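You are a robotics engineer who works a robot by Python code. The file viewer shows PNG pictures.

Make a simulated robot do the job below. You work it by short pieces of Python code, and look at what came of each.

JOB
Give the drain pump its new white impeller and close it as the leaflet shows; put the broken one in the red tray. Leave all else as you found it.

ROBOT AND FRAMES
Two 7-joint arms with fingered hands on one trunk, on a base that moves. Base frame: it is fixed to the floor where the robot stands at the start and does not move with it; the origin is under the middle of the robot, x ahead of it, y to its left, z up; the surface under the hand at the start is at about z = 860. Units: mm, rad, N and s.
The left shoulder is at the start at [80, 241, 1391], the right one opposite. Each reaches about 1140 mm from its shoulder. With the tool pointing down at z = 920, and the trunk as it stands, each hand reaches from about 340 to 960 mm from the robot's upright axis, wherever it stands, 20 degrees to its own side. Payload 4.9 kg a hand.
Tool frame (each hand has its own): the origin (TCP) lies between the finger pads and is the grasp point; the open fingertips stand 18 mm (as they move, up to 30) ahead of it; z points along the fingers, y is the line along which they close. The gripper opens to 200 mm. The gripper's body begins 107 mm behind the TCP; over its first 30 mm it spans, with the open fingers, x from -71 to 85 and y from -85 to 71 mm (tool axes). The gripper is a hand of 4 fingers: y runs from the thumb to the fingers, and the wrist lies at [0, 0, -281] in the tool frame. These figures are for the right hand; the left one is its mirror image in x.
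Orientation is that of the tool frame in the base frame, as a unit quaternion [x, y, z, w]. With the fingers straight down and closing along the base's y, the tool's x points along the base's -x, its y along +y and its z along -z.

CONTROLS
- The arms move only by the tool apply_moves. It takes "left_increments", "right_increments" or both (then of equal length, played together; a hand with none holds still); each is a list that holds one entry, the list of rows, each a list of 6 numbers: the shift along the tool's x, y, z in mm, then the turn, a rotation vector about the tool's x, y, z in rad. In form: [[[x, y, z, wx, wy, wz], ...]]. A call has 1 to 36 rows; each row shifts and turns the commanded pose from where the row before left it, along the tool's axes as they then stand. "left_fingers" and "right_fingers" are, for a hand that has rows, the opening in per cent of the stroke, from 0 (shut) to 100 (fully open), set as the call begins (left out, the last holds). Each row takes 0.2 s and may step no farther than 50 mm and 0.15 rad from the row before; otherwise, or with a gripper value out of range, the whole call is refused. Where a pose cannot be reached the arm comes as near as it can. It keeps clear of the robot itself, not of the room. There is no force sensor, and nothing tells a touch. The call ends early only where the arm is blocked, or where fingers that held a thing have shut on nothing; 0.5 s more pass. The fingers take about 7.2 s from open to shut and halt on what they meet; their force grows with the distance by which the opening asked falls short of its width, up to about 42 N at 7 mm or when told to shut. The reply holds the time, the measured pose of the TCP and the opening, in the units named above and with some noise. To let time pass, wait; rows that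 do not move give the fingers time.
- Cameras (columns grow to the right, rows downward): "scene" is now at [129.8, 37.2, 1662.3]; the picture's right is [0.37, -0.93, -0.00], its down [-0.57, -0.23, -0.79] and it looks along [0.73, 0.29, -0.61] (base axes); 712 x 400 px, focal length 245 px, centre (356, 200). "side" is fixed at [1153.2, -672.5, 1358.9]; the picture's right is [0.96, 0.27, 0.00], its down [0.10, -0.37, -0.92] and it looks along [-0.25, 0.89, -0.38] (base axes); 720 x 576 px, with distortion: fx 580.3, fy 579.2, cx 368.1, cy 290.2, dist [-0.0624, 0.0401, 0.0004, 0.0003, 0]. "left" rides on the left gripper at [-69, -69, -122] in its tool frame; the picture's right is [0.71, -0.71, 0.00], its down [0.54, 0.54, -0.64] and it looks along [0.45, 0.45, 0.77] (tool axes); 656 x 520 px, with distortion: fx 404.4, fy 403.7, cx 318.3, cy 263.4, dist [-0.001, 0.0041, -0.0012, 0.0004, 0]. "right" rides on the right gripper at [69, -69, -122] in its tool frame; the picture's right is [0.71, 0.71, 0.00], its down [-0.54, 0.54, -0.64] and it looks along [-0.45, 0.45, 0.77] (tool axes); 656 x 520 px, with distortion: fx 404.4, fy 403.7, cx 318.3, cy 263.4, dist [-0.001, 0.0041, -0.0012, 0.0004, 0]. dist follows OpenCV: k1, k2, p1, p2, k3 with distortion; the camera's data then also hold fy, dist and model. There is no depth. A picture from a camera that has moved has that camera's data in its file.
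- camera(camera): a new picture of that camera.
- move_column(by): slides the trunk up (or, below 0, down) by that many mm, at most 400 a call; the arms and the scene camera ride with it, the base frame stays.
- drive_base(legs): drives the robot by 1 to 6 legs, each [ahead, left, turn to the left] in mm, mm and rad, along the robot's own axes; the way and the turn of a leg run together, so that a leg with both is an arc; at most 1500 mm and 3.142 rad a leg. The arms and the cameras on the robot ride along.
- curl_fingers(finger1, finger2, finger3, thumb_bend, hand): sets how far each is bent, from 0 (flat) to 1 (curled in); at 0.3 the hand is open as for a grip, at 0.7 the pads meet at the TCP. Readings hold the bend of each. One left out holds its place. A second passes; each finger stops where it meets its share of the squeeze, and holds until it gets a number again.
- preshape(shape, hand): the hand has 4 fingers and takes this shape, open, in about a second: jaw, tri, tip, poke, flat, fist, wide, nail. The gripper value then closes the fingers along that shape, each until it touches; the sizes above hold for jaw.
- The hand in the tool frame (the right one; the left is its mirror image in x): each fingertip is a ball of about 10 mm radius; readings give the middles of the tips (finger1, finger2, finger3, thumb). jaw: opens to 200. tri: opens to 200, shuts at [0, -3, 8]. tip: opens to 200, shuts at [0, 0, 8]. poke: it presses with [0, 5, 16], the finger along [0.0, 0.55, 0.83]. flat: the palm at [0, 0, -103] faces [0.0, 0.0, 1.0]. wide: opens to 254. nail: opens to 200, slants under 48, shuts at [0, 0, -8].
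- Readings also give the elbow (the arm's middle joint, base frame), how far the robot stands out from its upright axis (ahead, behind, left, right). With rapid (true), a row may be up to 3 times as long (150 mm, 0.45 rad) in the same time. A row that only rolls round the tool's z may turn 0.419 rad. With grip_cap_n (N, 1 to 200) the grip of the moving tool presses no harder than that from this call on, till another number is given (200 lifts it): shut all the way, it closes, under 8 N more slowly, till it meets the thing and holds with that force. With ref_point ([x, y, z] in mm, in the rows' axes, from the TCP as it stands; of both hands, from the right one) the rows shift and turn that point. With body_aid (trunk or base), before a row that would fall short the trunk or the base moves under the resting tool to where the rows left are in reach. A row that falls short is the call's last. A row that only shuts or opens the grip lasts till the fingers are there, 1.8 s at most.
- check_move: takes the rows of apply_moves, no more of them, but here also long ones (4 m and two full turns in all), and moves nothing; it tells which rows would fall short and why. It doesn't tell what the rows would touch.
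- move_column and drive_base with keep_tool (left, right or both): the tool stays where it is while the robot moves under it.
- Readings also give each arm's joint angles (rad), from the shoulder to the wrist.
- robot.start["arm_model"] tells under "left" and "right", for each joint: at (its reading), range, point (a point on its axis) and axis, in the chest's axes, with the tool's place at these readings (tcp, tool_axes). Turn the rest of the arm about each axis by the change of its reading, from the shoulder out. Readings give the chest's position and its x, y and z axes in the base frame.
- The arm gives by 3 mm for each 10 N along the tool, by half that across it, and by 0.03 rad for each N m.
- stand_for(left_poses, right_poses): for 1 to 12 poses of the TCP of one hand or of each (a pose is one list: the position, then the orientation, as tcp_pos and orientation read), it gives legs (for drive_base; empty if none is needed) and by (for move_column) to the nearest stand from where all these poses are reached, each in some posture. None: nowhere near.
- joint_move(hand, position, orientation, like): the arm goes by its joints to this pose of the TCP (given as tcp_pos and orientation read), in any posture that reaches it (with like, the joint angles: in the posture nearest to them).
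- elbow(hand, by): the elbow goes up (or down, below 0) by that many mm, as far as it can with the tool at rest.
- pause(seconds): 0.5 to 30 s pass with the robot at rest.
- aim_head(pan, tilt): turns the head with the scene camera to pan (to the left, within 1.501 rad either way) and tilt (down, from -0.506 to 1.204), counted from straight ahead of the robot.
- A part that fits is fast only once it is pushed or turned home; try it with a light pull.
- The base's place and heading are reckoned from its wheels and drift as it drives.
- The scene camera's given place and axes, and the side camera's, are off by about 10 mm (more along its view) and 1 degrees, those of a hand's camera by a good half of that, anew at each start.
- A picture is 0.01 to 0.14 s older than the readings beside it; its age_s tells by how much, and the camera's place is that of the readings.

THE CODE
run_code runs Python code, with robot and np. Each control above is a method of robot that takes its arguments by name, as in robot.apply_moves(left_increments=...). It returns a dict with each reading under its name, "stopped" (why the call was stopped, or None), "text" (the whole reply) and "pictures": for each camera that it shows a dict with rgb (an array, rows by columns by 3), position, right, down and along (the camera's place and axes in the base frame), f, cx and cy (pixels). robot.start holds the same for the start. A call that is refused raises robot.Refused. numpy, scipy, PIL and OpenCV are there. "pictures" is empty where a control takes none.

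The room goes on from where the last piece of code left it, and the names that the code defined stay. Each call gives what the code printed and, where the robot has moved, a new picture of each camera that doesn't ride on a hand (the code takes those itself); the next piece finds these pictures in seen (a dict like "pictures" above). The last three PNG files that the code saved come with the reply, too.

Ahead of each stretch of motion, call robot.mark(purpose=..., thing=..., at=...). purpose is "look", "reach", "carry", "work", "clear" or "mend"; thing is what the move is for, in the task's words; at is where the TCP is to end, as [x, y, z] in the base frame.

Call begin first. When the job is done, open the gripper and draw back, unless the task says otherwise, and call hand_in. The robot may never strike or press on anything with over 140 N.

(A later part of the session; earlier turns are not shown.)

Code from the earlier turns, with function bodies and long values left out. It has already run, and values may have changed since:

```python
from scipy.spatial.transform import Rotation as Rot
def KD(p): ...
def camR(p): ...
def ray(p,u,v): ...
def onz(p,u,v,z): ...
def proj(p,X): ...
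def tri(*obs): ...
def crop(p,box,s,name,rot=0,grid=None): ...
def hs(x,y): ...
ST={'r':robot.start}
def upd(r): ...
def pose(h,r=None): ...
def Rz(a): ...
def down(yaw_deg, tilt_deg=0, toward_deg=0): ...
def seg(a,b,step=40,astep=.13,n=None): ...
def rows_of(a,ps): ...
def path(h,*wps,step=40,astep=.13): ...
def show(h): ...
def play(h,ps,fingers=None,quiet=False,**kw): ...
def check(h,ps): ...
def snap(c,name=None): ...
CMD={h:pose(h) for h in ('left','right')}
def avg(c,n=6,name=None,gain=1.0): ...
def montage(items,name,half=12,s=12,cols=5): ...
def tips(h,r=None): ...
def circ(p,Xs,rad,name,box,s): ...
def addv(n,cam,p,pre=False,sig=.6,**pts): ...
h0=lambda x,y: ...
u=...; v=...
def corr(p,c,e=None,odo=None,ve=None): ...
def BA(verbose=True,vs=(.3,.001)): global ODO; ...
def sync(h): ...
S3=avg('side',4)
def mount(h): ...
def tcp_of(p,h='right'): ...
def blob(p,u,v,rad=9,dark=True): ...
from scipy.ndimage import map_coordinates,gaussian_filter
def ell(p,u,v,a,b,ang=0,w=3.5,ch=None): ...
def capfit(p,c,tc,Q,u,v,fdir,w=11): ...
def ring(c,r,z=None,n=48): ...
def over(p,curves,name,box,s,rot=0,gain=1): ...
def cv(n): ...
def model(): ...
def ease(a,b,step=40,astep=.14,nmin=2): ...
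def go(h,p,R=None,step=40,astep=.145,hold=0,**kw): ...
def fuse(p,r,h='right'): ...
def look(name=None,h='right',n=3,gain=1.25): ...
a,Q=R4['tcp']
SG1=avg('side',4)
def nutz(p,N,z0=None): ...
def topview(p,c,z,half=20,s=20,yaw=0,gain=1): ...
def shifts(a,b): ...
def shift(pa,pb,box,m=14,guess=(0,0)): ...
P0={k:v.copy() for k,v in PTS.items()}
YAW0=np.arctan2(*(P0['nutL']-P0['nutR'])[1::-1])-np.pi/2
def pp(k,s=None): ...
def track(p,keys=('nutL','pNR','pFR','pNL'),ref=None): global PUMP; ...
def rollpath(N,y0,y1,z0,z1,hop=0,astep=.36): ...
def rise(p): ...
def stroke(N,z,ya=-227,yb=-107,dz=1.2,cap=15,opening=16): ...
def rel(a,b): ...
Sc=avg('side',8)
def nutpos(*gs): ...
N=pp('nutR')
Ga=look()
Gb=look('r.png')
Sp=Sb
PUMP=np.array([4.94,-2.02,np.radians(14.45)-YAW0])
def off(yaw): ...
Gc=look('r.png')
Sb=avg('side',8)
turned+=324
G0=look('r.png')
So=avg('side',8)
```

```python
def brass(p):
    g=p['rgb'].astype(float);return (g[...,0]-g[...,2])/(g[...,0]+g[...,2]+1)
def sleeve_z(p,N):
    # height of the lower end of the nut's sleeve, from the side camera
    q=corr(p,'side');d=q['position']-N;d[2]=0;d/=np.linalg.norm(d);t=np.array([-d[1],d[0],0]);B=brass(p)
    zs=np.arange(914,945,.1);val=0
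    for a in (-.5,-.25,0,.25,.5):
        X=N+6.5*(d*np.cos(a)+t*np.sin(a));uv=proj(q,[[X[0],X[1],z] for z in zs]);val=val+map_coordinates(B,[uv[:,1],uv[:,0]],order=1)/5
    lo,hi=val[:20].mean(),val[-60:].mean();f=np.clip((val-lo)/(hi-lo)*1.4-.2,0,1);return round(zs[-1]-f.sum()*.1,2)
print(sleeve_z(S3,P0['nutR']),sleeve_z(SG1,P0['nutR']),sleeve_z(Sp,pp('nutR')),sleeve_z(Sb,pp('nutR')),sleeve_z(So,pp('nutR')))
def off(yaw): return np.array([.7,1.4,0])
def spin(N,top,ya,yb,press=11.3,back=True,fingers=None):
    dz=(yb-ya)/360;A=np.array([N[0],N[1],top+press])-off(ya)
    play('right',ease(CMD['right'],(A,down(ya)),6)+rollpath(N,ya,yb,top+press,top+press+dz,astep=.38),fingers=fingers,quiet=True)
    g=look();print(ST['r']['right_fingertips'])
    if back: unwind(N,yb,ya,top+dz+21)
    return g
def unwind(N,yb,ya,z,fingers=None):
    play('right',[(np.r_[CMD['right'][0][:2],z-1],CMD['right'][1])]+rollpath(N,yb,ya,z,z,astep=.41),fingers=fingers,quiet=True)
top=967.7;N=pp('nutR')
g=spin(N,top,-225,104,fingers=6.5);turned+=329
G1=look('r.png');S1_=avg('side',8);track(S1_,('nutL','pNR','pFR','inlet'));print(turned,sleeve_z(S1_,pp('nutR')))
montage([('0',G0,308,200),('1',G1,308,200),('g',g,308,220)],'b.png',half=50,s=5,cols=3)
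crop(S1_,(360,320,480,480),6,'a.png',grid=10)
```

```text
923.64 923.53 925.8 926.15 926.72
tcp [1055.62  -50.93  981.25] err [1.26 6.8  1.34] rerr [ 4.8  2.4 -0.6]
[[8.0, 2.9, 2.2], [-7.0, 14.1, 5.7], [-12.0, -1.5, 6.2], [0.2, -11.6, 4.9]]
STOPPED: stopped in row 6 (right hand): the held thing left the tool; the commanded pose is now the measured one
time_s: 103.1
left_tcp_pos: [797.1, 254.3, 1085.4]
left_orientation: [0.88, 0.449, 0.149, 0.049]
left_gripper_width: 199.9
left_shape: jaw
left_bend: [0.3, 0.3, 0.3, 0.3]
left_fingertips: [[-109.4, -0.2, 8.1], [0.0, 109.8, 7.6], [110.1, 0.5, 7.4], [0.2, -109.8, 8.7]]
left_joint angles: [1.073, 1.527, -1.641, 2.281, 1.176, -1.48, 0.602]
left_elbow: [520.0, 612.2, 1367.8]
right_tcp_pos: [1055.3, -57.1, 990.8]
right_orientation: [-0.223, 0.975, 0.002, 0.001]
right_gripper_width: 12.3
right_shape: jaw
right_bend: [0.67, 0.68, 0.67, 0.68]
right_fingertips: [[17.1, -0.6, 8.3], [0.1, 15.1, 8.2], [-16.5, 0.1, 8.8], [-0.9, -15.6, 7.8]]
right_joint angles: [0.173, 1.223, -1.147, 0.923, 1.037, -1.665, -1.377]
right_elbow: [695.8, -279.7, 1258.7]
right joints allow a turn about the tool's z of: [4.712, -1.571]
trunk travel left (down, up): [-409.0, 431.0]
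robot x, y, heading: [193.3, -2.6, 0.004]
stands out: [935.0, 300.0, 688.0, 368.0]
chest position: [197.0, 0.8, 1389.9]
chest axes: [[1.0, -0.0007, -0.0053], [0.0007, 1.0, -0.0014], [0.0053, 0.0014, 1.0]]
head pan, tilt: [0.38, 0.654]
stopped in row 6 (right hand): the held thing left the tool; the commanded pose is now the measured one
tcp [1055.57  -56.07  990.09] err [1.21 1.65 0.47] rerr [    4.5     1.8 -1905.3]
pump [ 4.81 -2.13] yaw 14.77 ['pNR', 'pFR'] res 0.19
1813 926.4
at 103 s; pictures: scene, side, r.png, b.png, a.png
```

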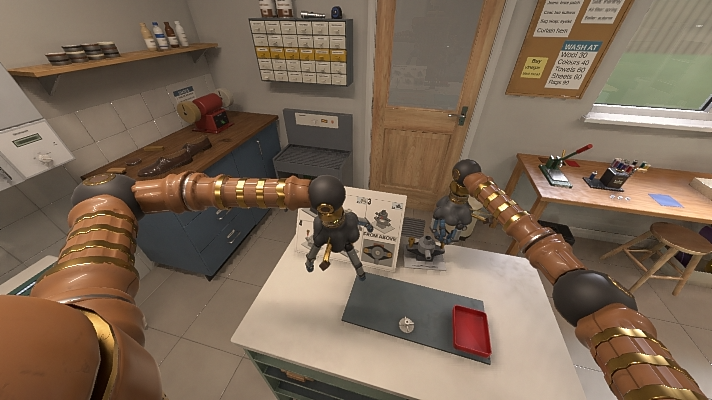

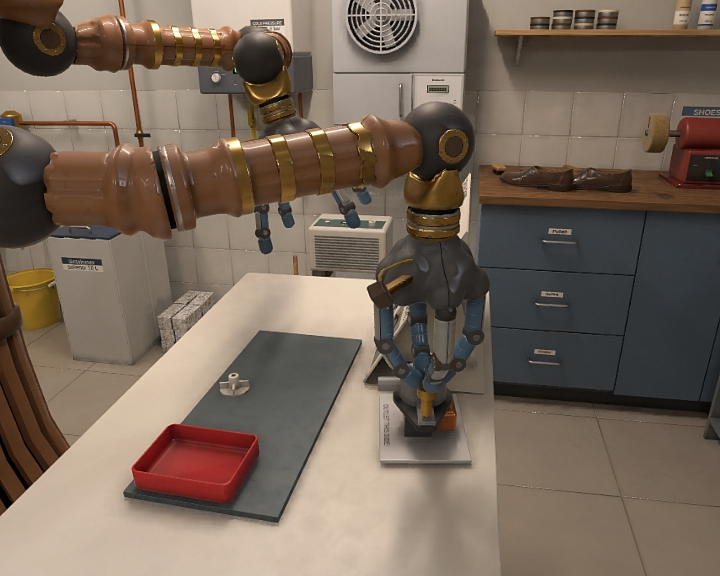

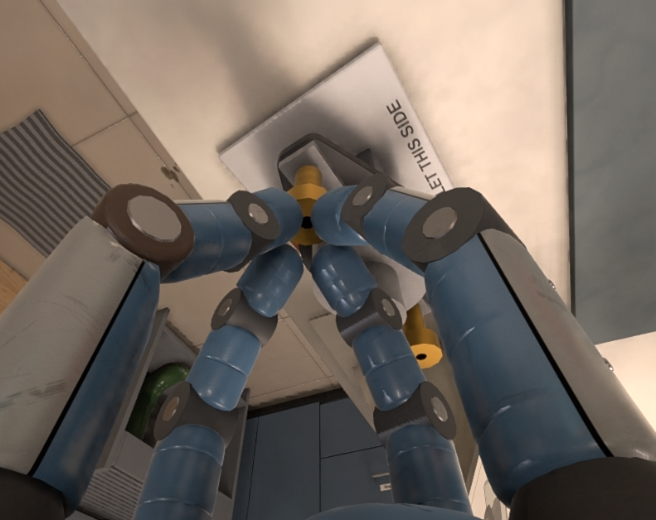

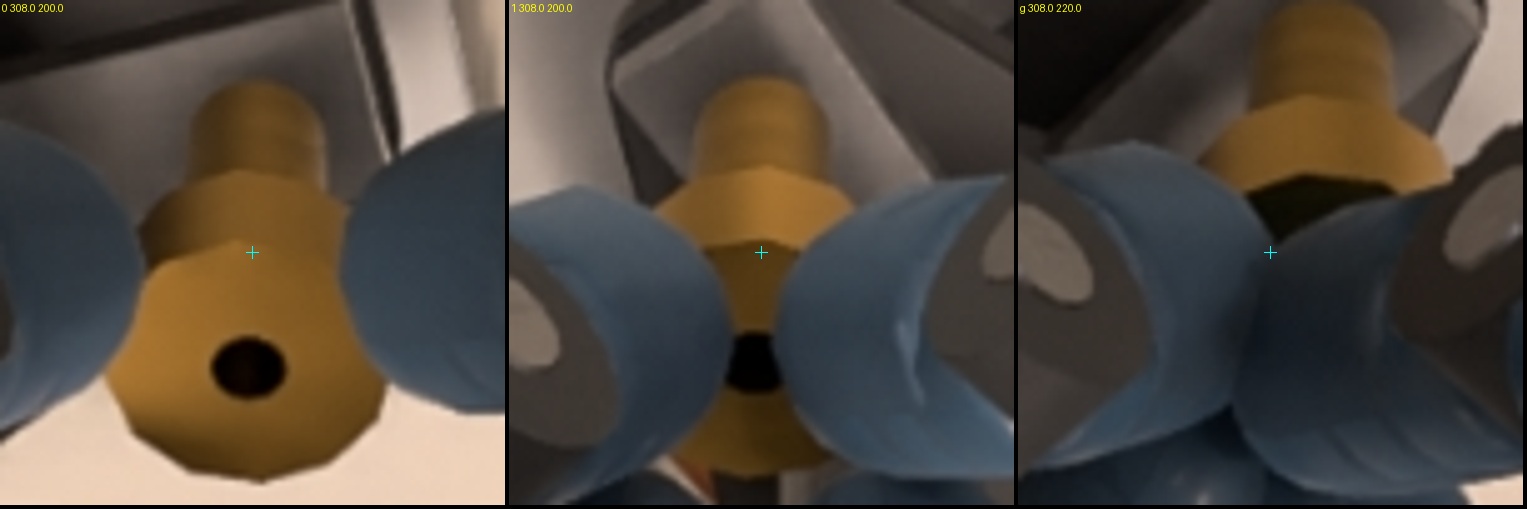

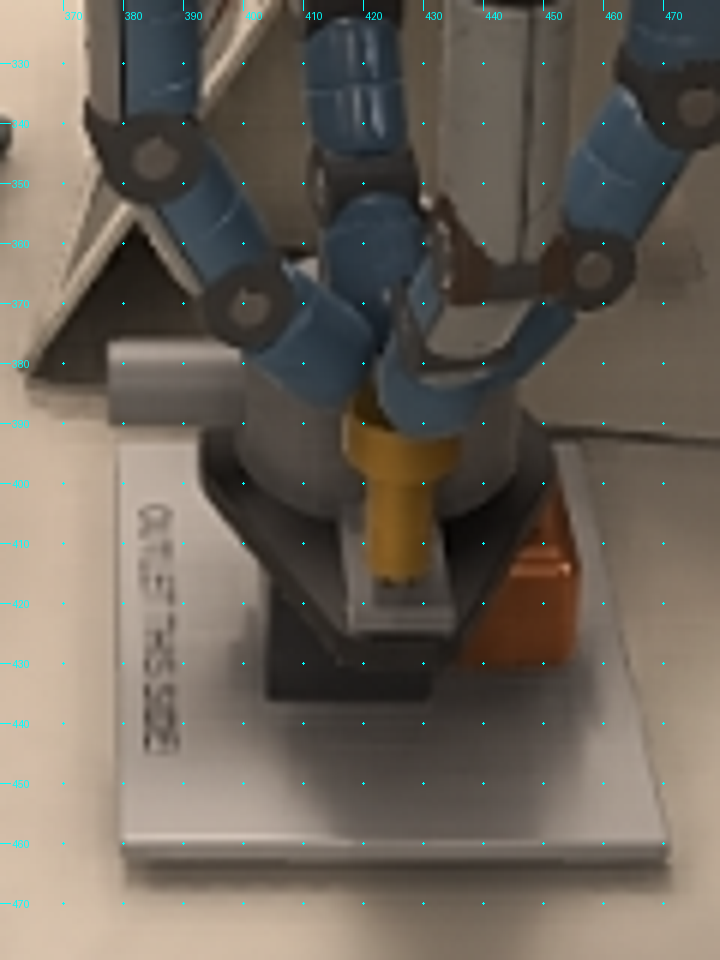

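```python
CMD['right']=G1['tcp']
def off(yaw): return np.zeros(3)
def play(h,ps,fingers=None,quiet=False,**kw):
    for i in range(0,len(ps),36):
        c=ps[i:i+36]; a={h+'_increments':[rows_of(CMD[h],c)]}
        if fingers is not None and i==0: a[h+'_fingers']=fingers
        r=upd(robot.apply_moves(**a,**kw)); CMD[h]=c[-1]
        if r.get('stopped'):
            CMD[h]=fuse(snap(h),r,h)['tcp']; show(h); raise RuntimeError('stopped')
    if not quiet: show(h)
    return r
N=pp('nutR');print(N)
play('right',ease(CMD['right'],(np.array([N[0],N[1],988]),down(-30.5)),astep=.148),fingers=17)
G2=look();c=onz(corr(G2,'right'),*blob(G2,307,226,11),967.6);print(c)
S2_=avg('side',8);track(S2_,('nutL','pNR','pFR','inlet'));print(rise(S2_),sleeve_z(S2_,pp('nutR')),pp('nutR'))
N=(c+pp('nutR'))/2-.6*(G2['tcp'][0]-CMD['right'][0])
go('right',[N[0],N[1],970],step=8,quiet=True)
play('right',[CMD['right']],fingers=0,grip_cap_n=12)
G3=look();S3_=avg('side',8);print(rise(S3_))
play('right',[(CMD['right'][0]+[0,0,2.2],CMD['right'][1])])
G4=look('r.png');S4_=avg('side',8);print(rise(S4_),blob(G3,308,252,12),blob(G4,308,252,12))
crop(S4_,(360,320,480,480),6,'a.png',grid=10)
```

```text
[1055.121  -56.523  963.552]
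right t 106.0 pos [1052.   -57.6  987. ] err [-3.121 -1.077 -1.   ] rerr [-0.003 -0.003  0.002] w 32.3 q [0.152, 1.176, -1.038, 0.927, 0.93, -1.709, -0.424]
tcp [1053.61  -56.91  986.98] err [-1.52 -0.39 -1.02] rerr [-2.4 -2.6  3.9]
[1054.114  -56.055  967.6  ]
pump [ 4.87 -2.23] yaw 14.7 ['nutL', 'pNR', 'pFR', 'inlet'] res 0.23
((array([ 6.58, -1.36]), 0.976), (array([6.66, 1.48]), 0.852), 4.32) 926.53 [1055.119  -56.633  963.552]
right t 108.4 pos [1053.7  -58.   969.9] err [-1.826 -1.888 -0.1  ] rerr [-0.002 -0.001  0.002] w 18.5 q [0.143, 1.161, -1.042, 0.902, 0.918, -1.681, -0.436]
tcp [1054.11  -57.22  968.58] err [-1.42 -1.11 -1.42] rerr [-2.1 -1.2  3.1]
((array([ 6.6 , -1.32]), 0.976), (array([6.65, 1.55]), 0.904), 4.36)
right t 108.9 pos [1054.   -57.7  970.3] err [-1.526 -1.588 -1.9  ] rerr [-0.002 -0.001  0.002] w 18.5 q [0.141, 1.161, -1.042, 0.901, 0.916, -1.682, -0.435]
tcp [1054.39  -56.93  968.96] err [-1.14 -0.81 -3.24] rerr [-2.8 -0.5  2.7]
((array([ 6.62, -1.35]), 0.975), (array([6.65, 1.55]), 0.905), 4.41) (np.float64(308.2), np.float64(257.35)) (np.float64(307.65), np.float64(256.38))
at 109 s; pictures: scene, side, r.png, a.png
```

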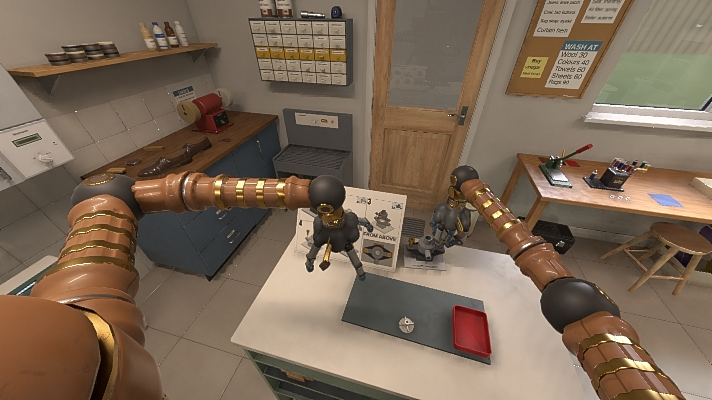

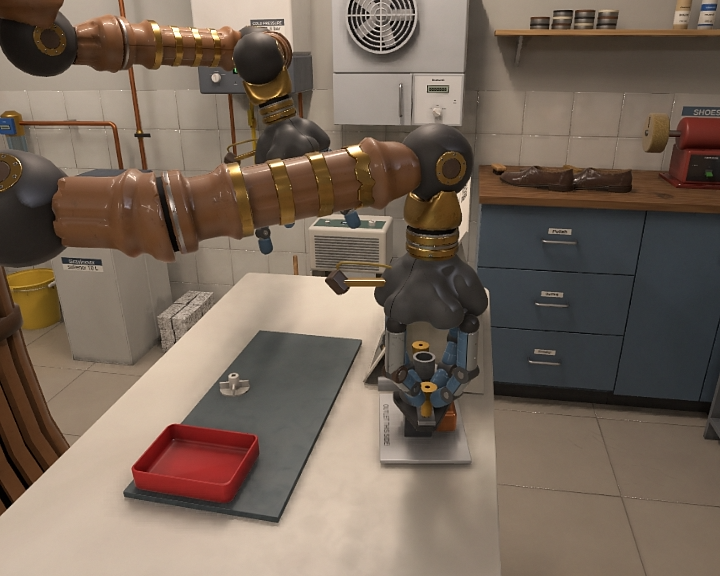

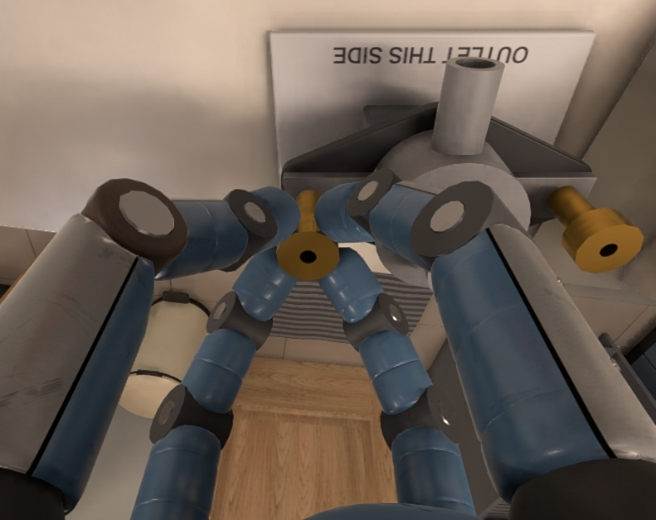

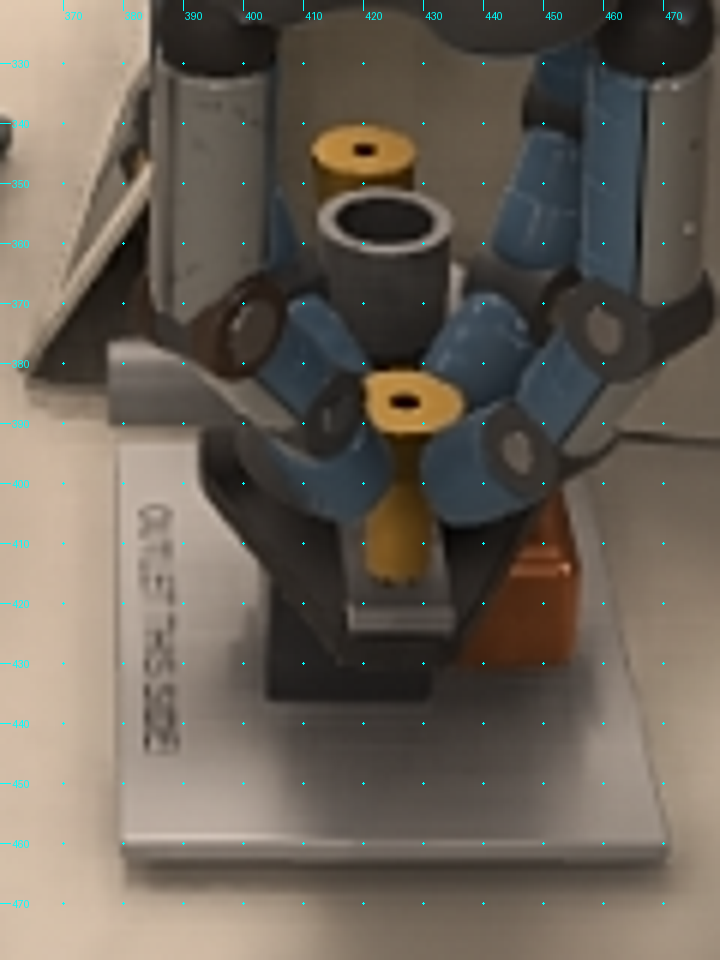

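```python
CMD['right']=(CMD['right'][0]+[-1.2,-.7,-.8],Rot.from_rotvec([-.0015,-.001,.003])*CMD['right'][1])
N=pp('nutR')+[-.4,0,0]
play('right',ease(CMD['right'],(np.array([N[0],N[1],970.8]),down(-17))),quiet=True)
play('right',[(CMD['right'][0]-[0,0,1],CMD['right'][1])],fingers=15,quiet=True)
z=973.5
play('right',[(np.array([N[0],N[1],982.]),down(-17))]+rollpath(N,-17,-225,z,z,hop=13.5,astep=.41),quiet=True)
play('right',[CMD['right']],fingers=0,grip_cap_n=12,quiet=True)
Ga=look()
play('right',rollpath(N,-225,-105,z,z+1.7,astep=.33))
Gb=look('r.png');Sb=avg('side',8);track(Sb,('nutL','pNR','pFR','inlet'));ri=rise(Sb);print(ri,nutpos(Ga,Gb))
montage([('a',Ga,308,230),('b',Gb,308,230)],'b.png',half=60,s=4,cols=3)
```

```text
tcp [1054.15  -56.1   972.98] err [-0.57  0.53 -0.52] rerr [ 1.7 -0.4 -1.9]
right t 117.3 pos [1054.4  -56.7  976.8] err [-0.319 -0.067  1.6  ] rerr [-0.001  0.002  0.001] w 20.2 q [0.096, 1.108, -0.859, 0.908, 0.761, -1.754, 0.817]
tcp [1054.17  -56.43  976.67] err [-0.55  0.2   1.47] rerr [0.2 1.3 0.2]
pump [ 5.07 -2.36] yaw 14.55 ['pNR', 'pFR'] res 0.27
((array([9.91, 1.7 ]), 0.728), (array([6.71, 1.46]), 0.844), -0.36) (array([1055.481,  -57.141,  968.307]), [0.5, 0.5])
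at 117 s; pictures: scene, side, r.png, b.png
```

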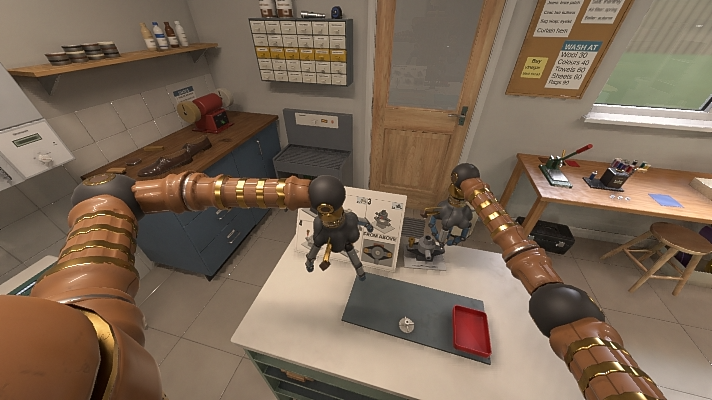

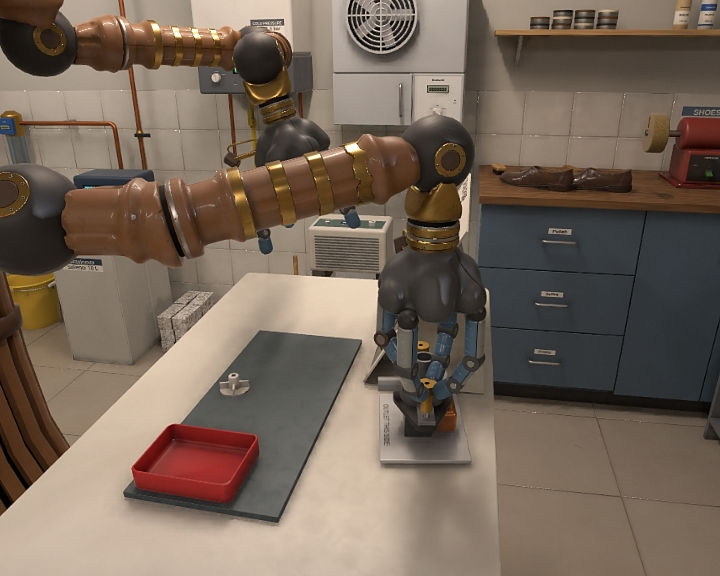

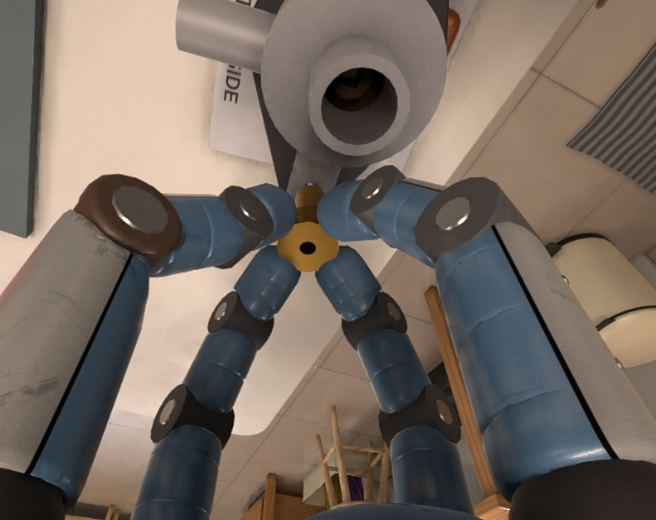

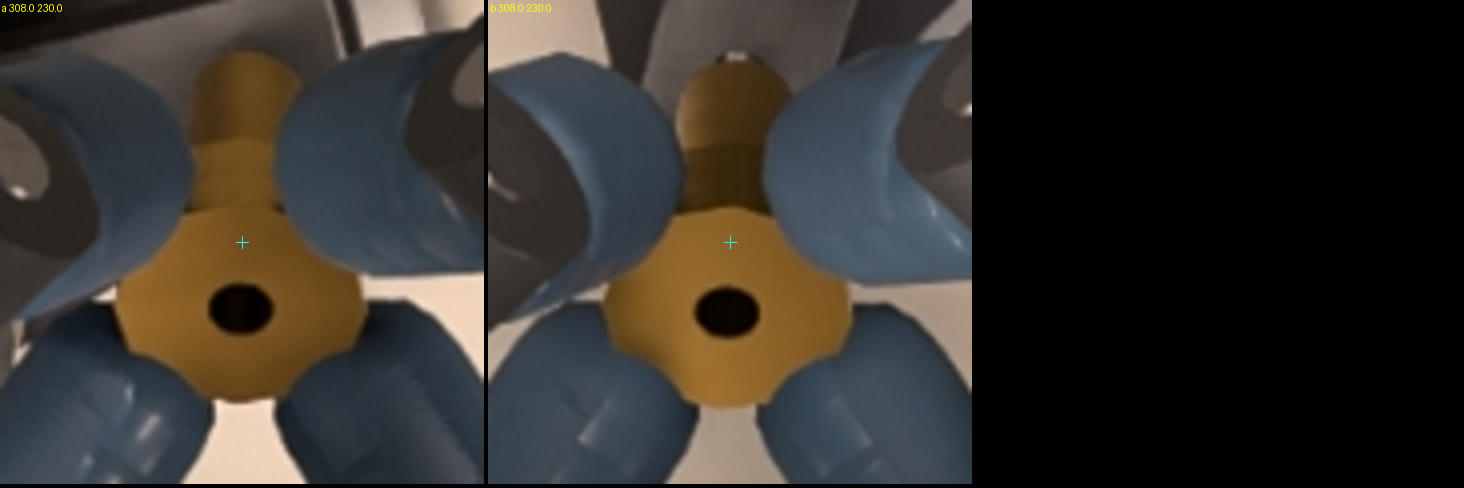

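```python
from scipy.interpolate import CubicSpline
def flow(h,pts,R1=None,step=30,astep=.145,rspan=(.1,.9),v0=.3,v1=.2,blend=25):
    # rounded polyline from the commanded pose through pts, easing in and out, turning on the way
    a=CMD[h];Pn=[a[0]]+[np.array(p,float) for p in pts];D=[Pn[0]]
    for i in range(1,len(Pn)-1):
        u,v=Pn[i-1]-Pn[i],Pn[i+1]-Pn[i];lu,lv=np.linalg.norm(u),np.linalg.norm(v)
        A,B=Pn[i]+u/lu*min(blend,lu*.4),Pn[i]+v/lv*min(blend,lv*.4)
        D+=[(1-t)**2*A+2*t*(1-t)*Pn[i]+t*t*B for t in np.linspace(0,1,12)]
    D=np.array(D+[Pn[-1]]);L=np.r_[0,np.cumsum(np.linalg.norm(np.diff(D,axis=0),axis=1))]
    w=(a[1].inv()*(R1 if R1 is not None else a[1])).as_rotvec();n=3
    while True:
        k=np.arange(n);v=np.minimum(np.minimum(v0+k*.25,v1+(n-1-k)*.22),1);s=np.cumsum(v)/v.sum()
        f=np.clip((s-rspan[0])/(rspan[1]-rspan[0]),0,1)
        if np.diff(np.r_[0,s]).max()*L[-1]<=step and np.diff(np.r_[0,f]).max()*np.linalg.norm(w)<=astep: break
        n+=1
    return [(np.array([np.interp(si*L[-1],L,D[:,j]) for j in range(3)]),a[1]*Rot.from_rotvec(w*fi)) for si,fi in zip(s,f)]
SPOT_R=np.array([880.,-75]);MAT=867.9
robot.mark(purpose='carry',thing='right thumb nut',at=[880,-75,914])
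c=CMD['right'][0]
play('right',flow('right',[[c[0],c[1],1005],[880,-75,990],[880,-75,922]],down(-30),rspan=(.12,.85),v0=.2))
Gc=look('r.png');Sc=avg('side',6)
a,Q=Gc['tcp'];tp=a+Q.apply(Gc['tips'].mean(0))
def nutmodel(T,ax=(0,0,1)):
    ax=np.array(ax,float);return [ring(T,12.3),ring(T-14*ax,12.3),ring(T-40*ax,6.5),ring(T,3)]
T=tp+[0,0,2.5];print(T,blob(Gc,307,248,11))
over(corr(Gc,'right'),nutmodel(T),'a.png',(248,160,368,290),7)
u,v=proj(corr(Sc,'side'),T)[0].astype(int);over(corr(Sc,'side'),nutmodel(T),'b.png',(u-40,v-30,u+40,v+50),10)
```

```text
STOPPED: stopped in row 14 (right hand): the held thing left the tool; the commanded pose is now the measured one
right t 120.3 pos [879.2 -74.6 945.3] err [ 0.06  -0.367  0.459] rerr [-0.    -0.001 -0.   ] w 2.9 q [0.534, 1.072, -1.426, 1.648, 1.07, -1.73, -0.016]
Traceback (most recent call last):
  File "code37", line 21, in <module>
    play('right',flow('right',[[c[0],c[1],1005],[880,-75,990],[880,-75,922]],down(-30),rspan=(.12,.85),v0=.2))
    ~~~~^^^^^^^^^^^^^^^^^^^^^^^^^^^^^^^^^^^^^^^^^^^^^^^^^^^^^^^^^^^^^^^^^^^^^^^^^^^^^^^^^^^^^^^^^^^^^^^^^^^^^^
  File "code35", line 10, in play
    CMD[h]=fuse(snap(h),r,h)['tcp']; show(h); raise RuntimeError('stopped')
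                                              ^^^^^^^^^^^^^^^^^^^^^^^^^^^^^
RuntimeError: stopped
at 120 s; pictures: scene, side
```

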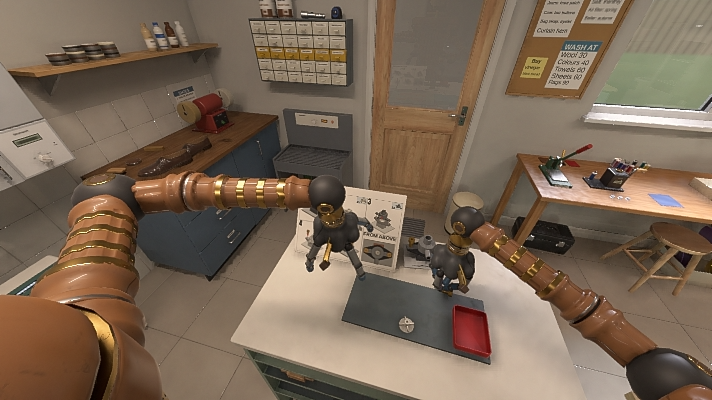

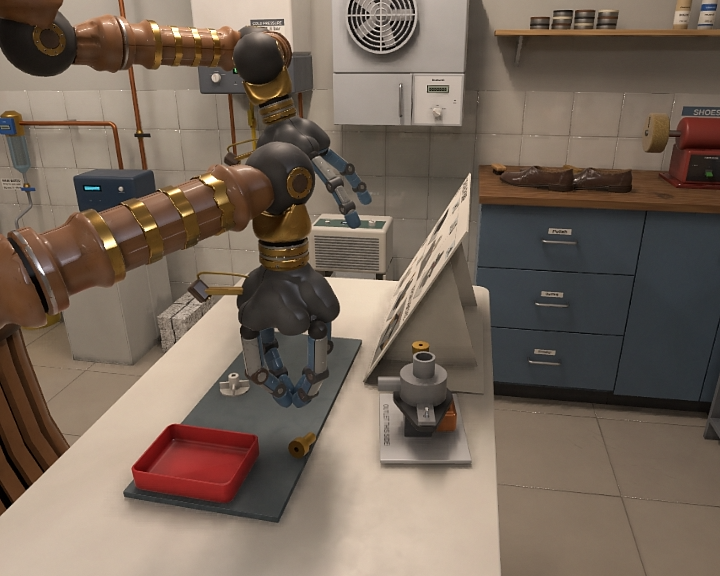

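```python
Gc=look('r.png');Sc=avg('side',8);Hc=avg('scene',4)
crop(Sc,(270,415,340,475),14,'a.png',grid=10)
crop(Sc,(370,330,480,470),8,'b.png',grid=10)
track(Sc,('nutL','pNR','pFR','inlet'))
```

```text
tcp [879.14 -74.23 944.84] err [-0.  0.  0.] rerr [0. 0. 0.]
pump [ 4.85 -2.16] yaw 14.8 ['nutL', 'pNR', 'pFR', 'inlet'] res 0.1
at 120 s; pictures: r.png, a.png, b.png
```

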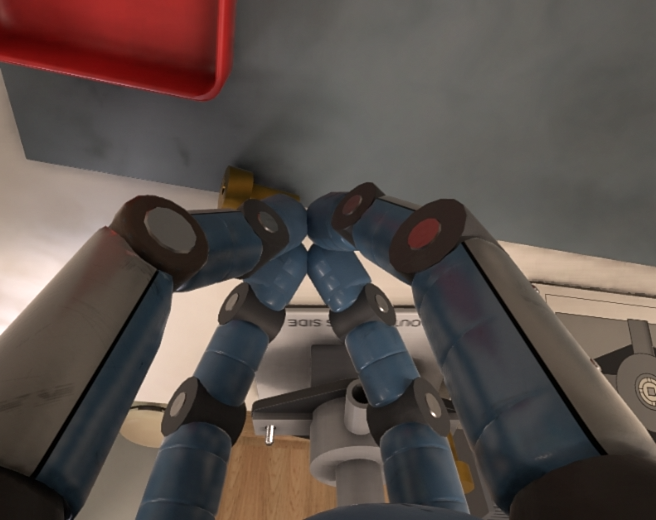

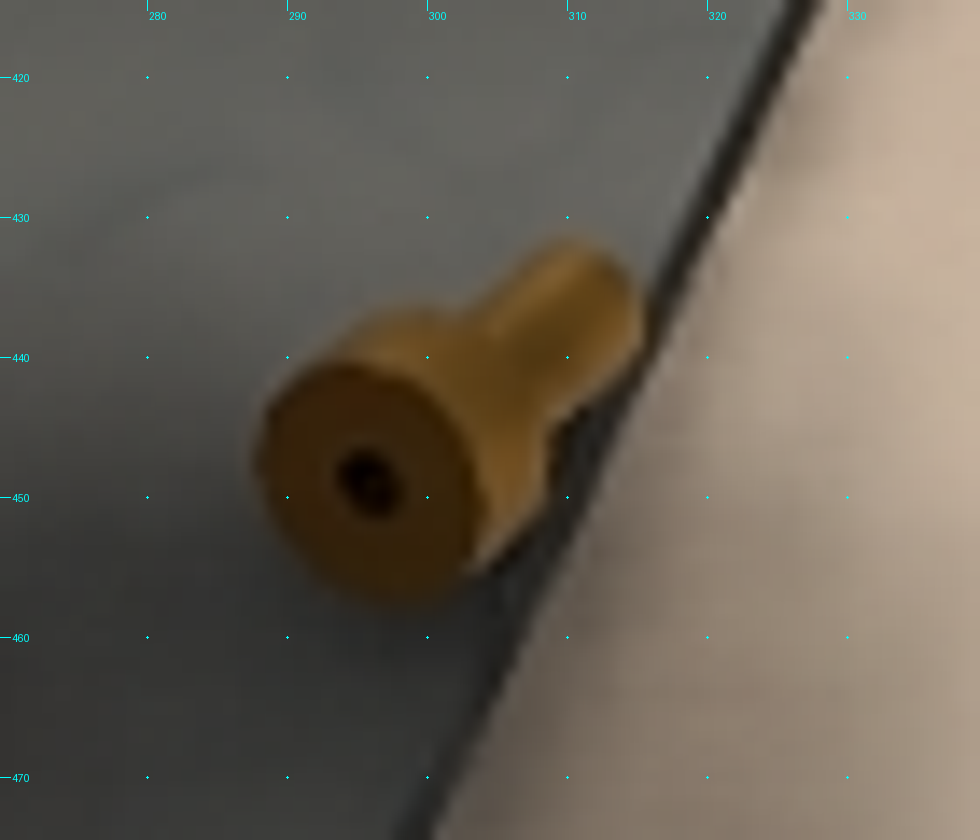

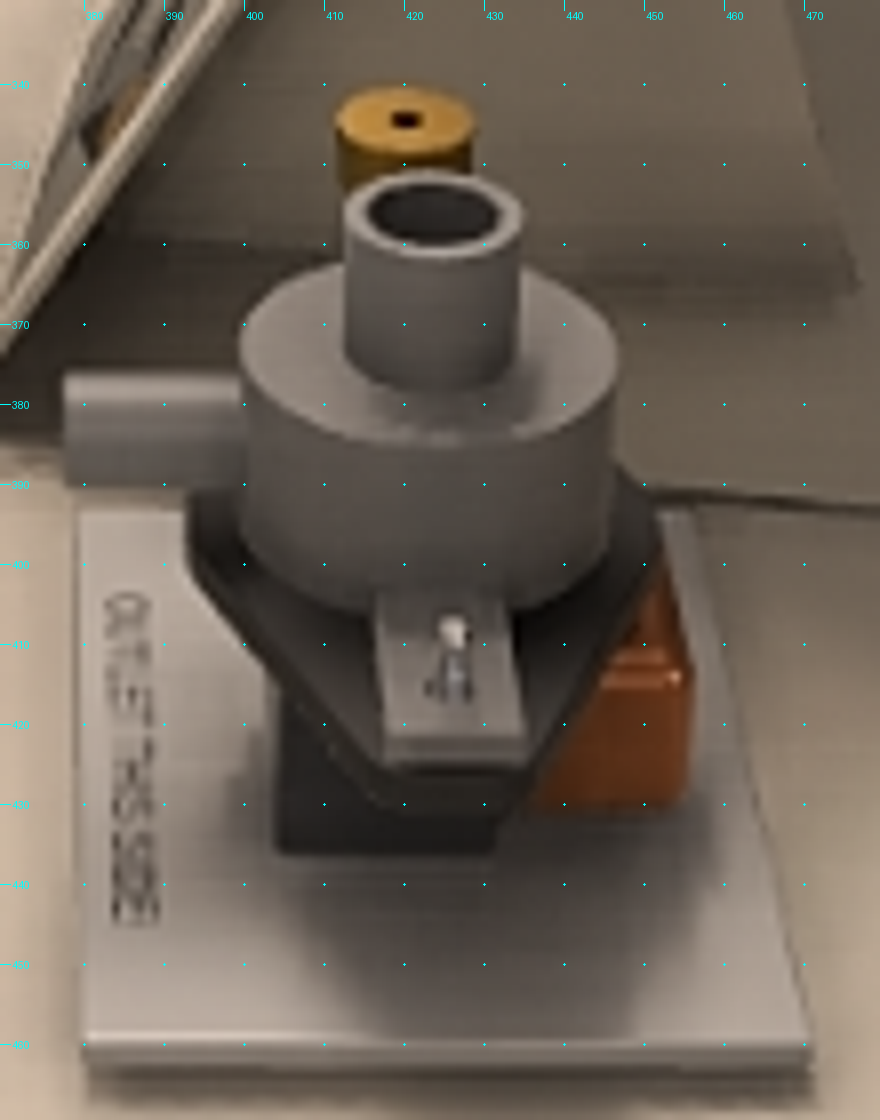

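```python
Snut=Sc;Gnut=Gc
I=pp('inlet');print(I)
robot.mark(purpose='reach',thing='drain pump',at=[float(I[0]),float(I[1]),944])
play('right',flow('right',[[885,-72,1012],[I[0],I[1],1012]],down(-30.2),step=24,blend=40),fingers=41)
G=look('r.png');q=corr(G,'right');print(proj(q,[pp('inlet'),pp('nutL')]))
e=ell(G,*proj(q,pp('inlet'))[0],24,21);print(e,onz(q,e[0],e[1]+.6,977.6))
```

```text
[1039.982    1.182  977.588]
right t 123.2 pos [1040.8    1.8 1012.1] err [0.818 0.618 0.1  ] rerr [0.002 0.001 0.003] w 82.4 q [0.122, 1.323, -1.316, 0.923, 1.218, -1.614, -0.286]
tcp [1041.37    2.67 1011.64] err [ 1.39  1.49 -0.36] rerr [1.3 1.4 2.2]
[[305.012 206.873]
 [430.941 191.498]]
(305.73, 208.27, 21.28, 25.08, np.float64(1.62)) [1040.912    1.746  977.6  ]
at 123 s; pictures: scene, side, r.png
```

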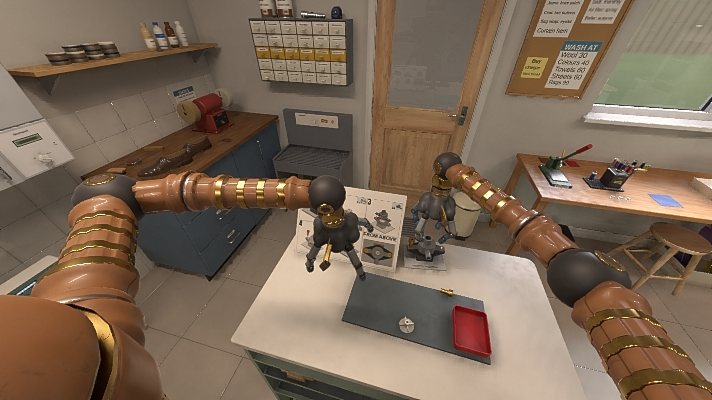

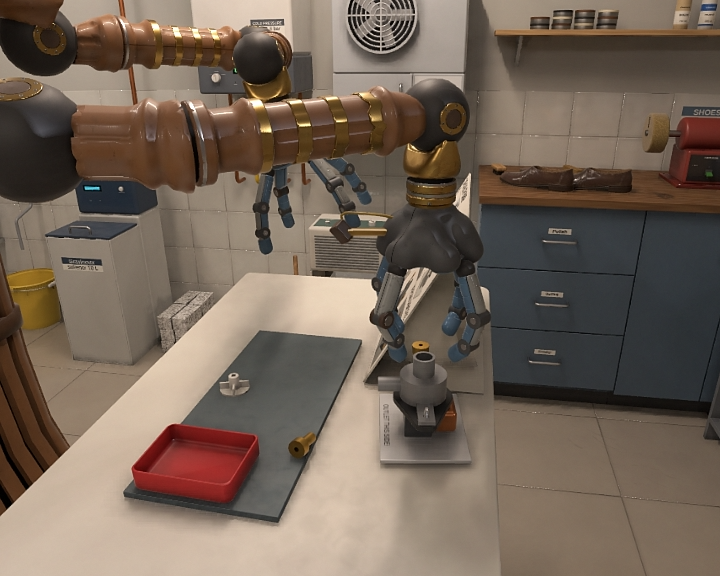

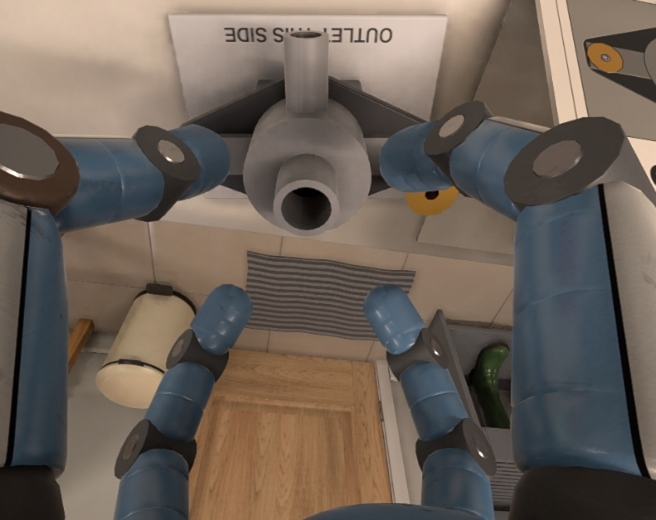

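```python
CMD['right']=(CMD['right'][0]+[.7,.8,0],CMD['right'][1])
go('right',[I[0],I[1],943],step=20,quiet=True)
play('right',[CMD['right']],fingers=0,grip_cap_n=30)
Ga=look();print(ST['r']['right_fingertips'])
robot.mark(purpose='carry',thing='drain pump',at=[1035,-81,944])
go('right',[I[0]-1,I[1]-18,944],step=7)
Gb=look('r.png');print(ST['r']['right_fingertips'])
Sb=avg('side',4);crop(Sb,(360,330,490,490),6,'a.png',grid=10)
print(shift(Ga,Gb,(200,60,420,130),10))
```

```text
right t 126.8 pos [1039.6    0.7  943.4] err [-0.382 -0.482  0.4  ] rerr [-0.001 -0.002  0.003] w 57.2 q [0.103, 1.246, -1.325, 0.862, 1.166, -1.534, -0.321]
tcp [1039.87    1.17  943.09] err [-0.11 -0.01  0.09] rerr [ 0.4 -1.1  3.2]
[[37.8, 0.6, 7.7], [0.1, 38.7, 8.0], [-37.0, 0.6, 6.9], [-0.2, -34.8, 7.0]]
right t 128.0 pos [1038.2  -14.1  943.8] err [-0.782  2.718 -0.2  ] rerr [ 0.004 -0.001  0.007] w 57.2 q [0.143, 1.251, -1.353, 0.902, 1.185, -1.529, -0.318]
tcp [1038.99  -13.34  943.9 ] err [ 0.    3.48 -0.1 ] rerr [ 3.8 -1.8  6.2]
[[37.8, 0.6, 7.7], [0.1, 38.7, 8.0], [-37.0, 0.6, 6.9], [-0.2, -34.8, 7.0]]
(array([-0.35,  1.44]), 0.938)
at 128 s; pictures: scene, side, r.png, a.png
```

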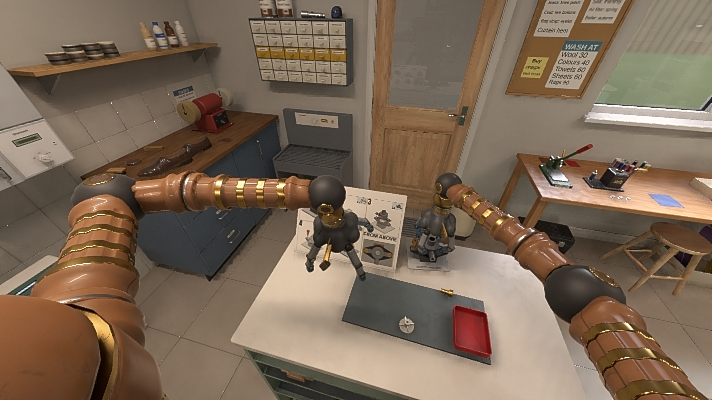

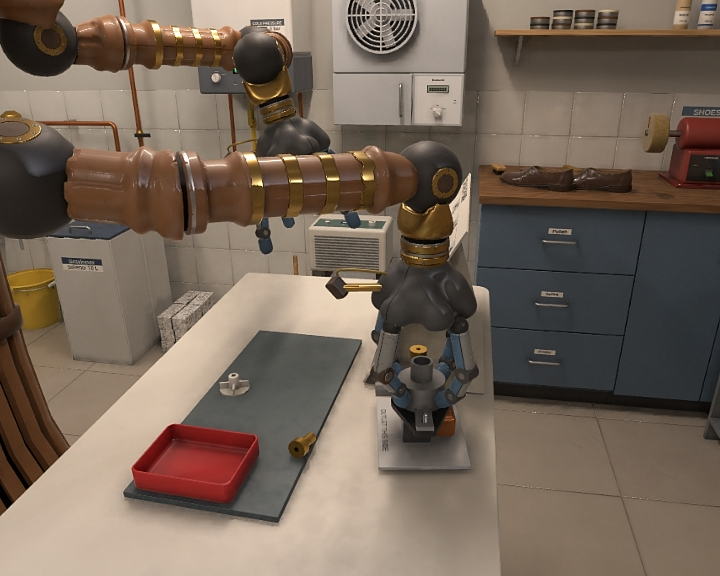

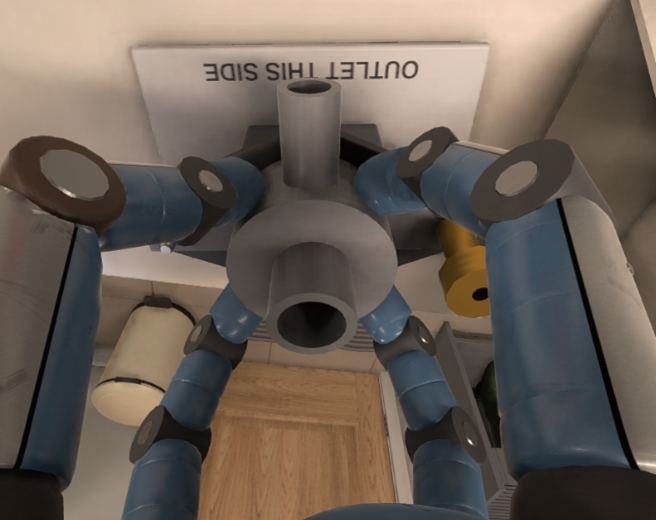

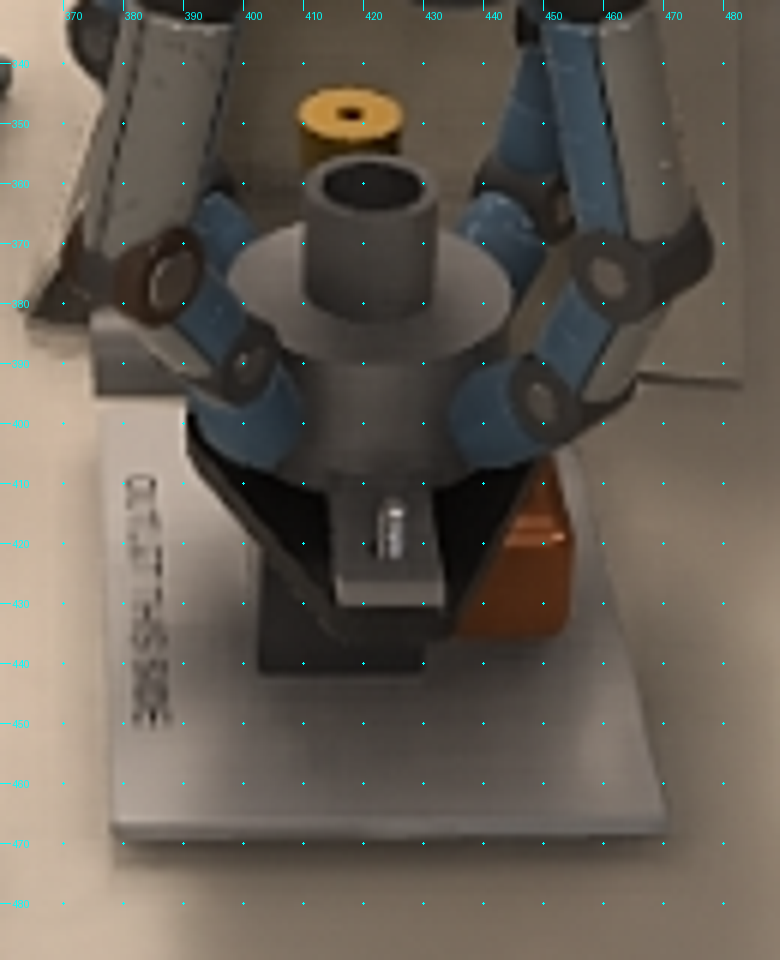

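```python
play('right',flow('right',[[I[0]-5,I[1]-86,943.5]],step=10)+[(np.array([I[0]-5,I[1]-84,943.3]),CMD['right'][1])],quiet=True)
robot.mark(purpose='clear',thing='drain pump',at=[1035,-83,1005])
play('right',[CMD['right']],fingers=39,quiet=True)
PUMP=PUMP+[-5,-83,0];N=pp('nutL');c=CMD['right'][0]
play('right',flow('right',[[c[0],c[1],1008],[N[0],N[1],1006]],down(-44),step=25,rspan=(.45,1),blend=12),quiet=True)
G=look('r.png');Sn=avg('side',8);q=corr(G,'right')
print(proj(q,[pp(k) for k in ('nutL','inlet','pNL','pNR')]));print(proj(corr(Sn,'side'),[pp(k) for k in ('nutL','inlet','pNL','pNR','pFR')]))
crop(Sn,(360,350,490,520),6,'a.png',grid=10)
```

```text
tcp [1019.67  -26.33 1005.5 ] err [-0.05 -2.15 -0.5 ] rerr [ 2.6  0.7 -1.3]
[[312.301 201.164]
 [187.223 243.594]
 [321.069  13.138]
 [ 68.56   83.66 ]]
[[404.763 372.578]
 [407.185 387.971]
 [361.431 423.673]
 [357.725 503.672]
 [458.164 504.157]]
at 135 s; pictures: scene, side, r.png, a.png
```

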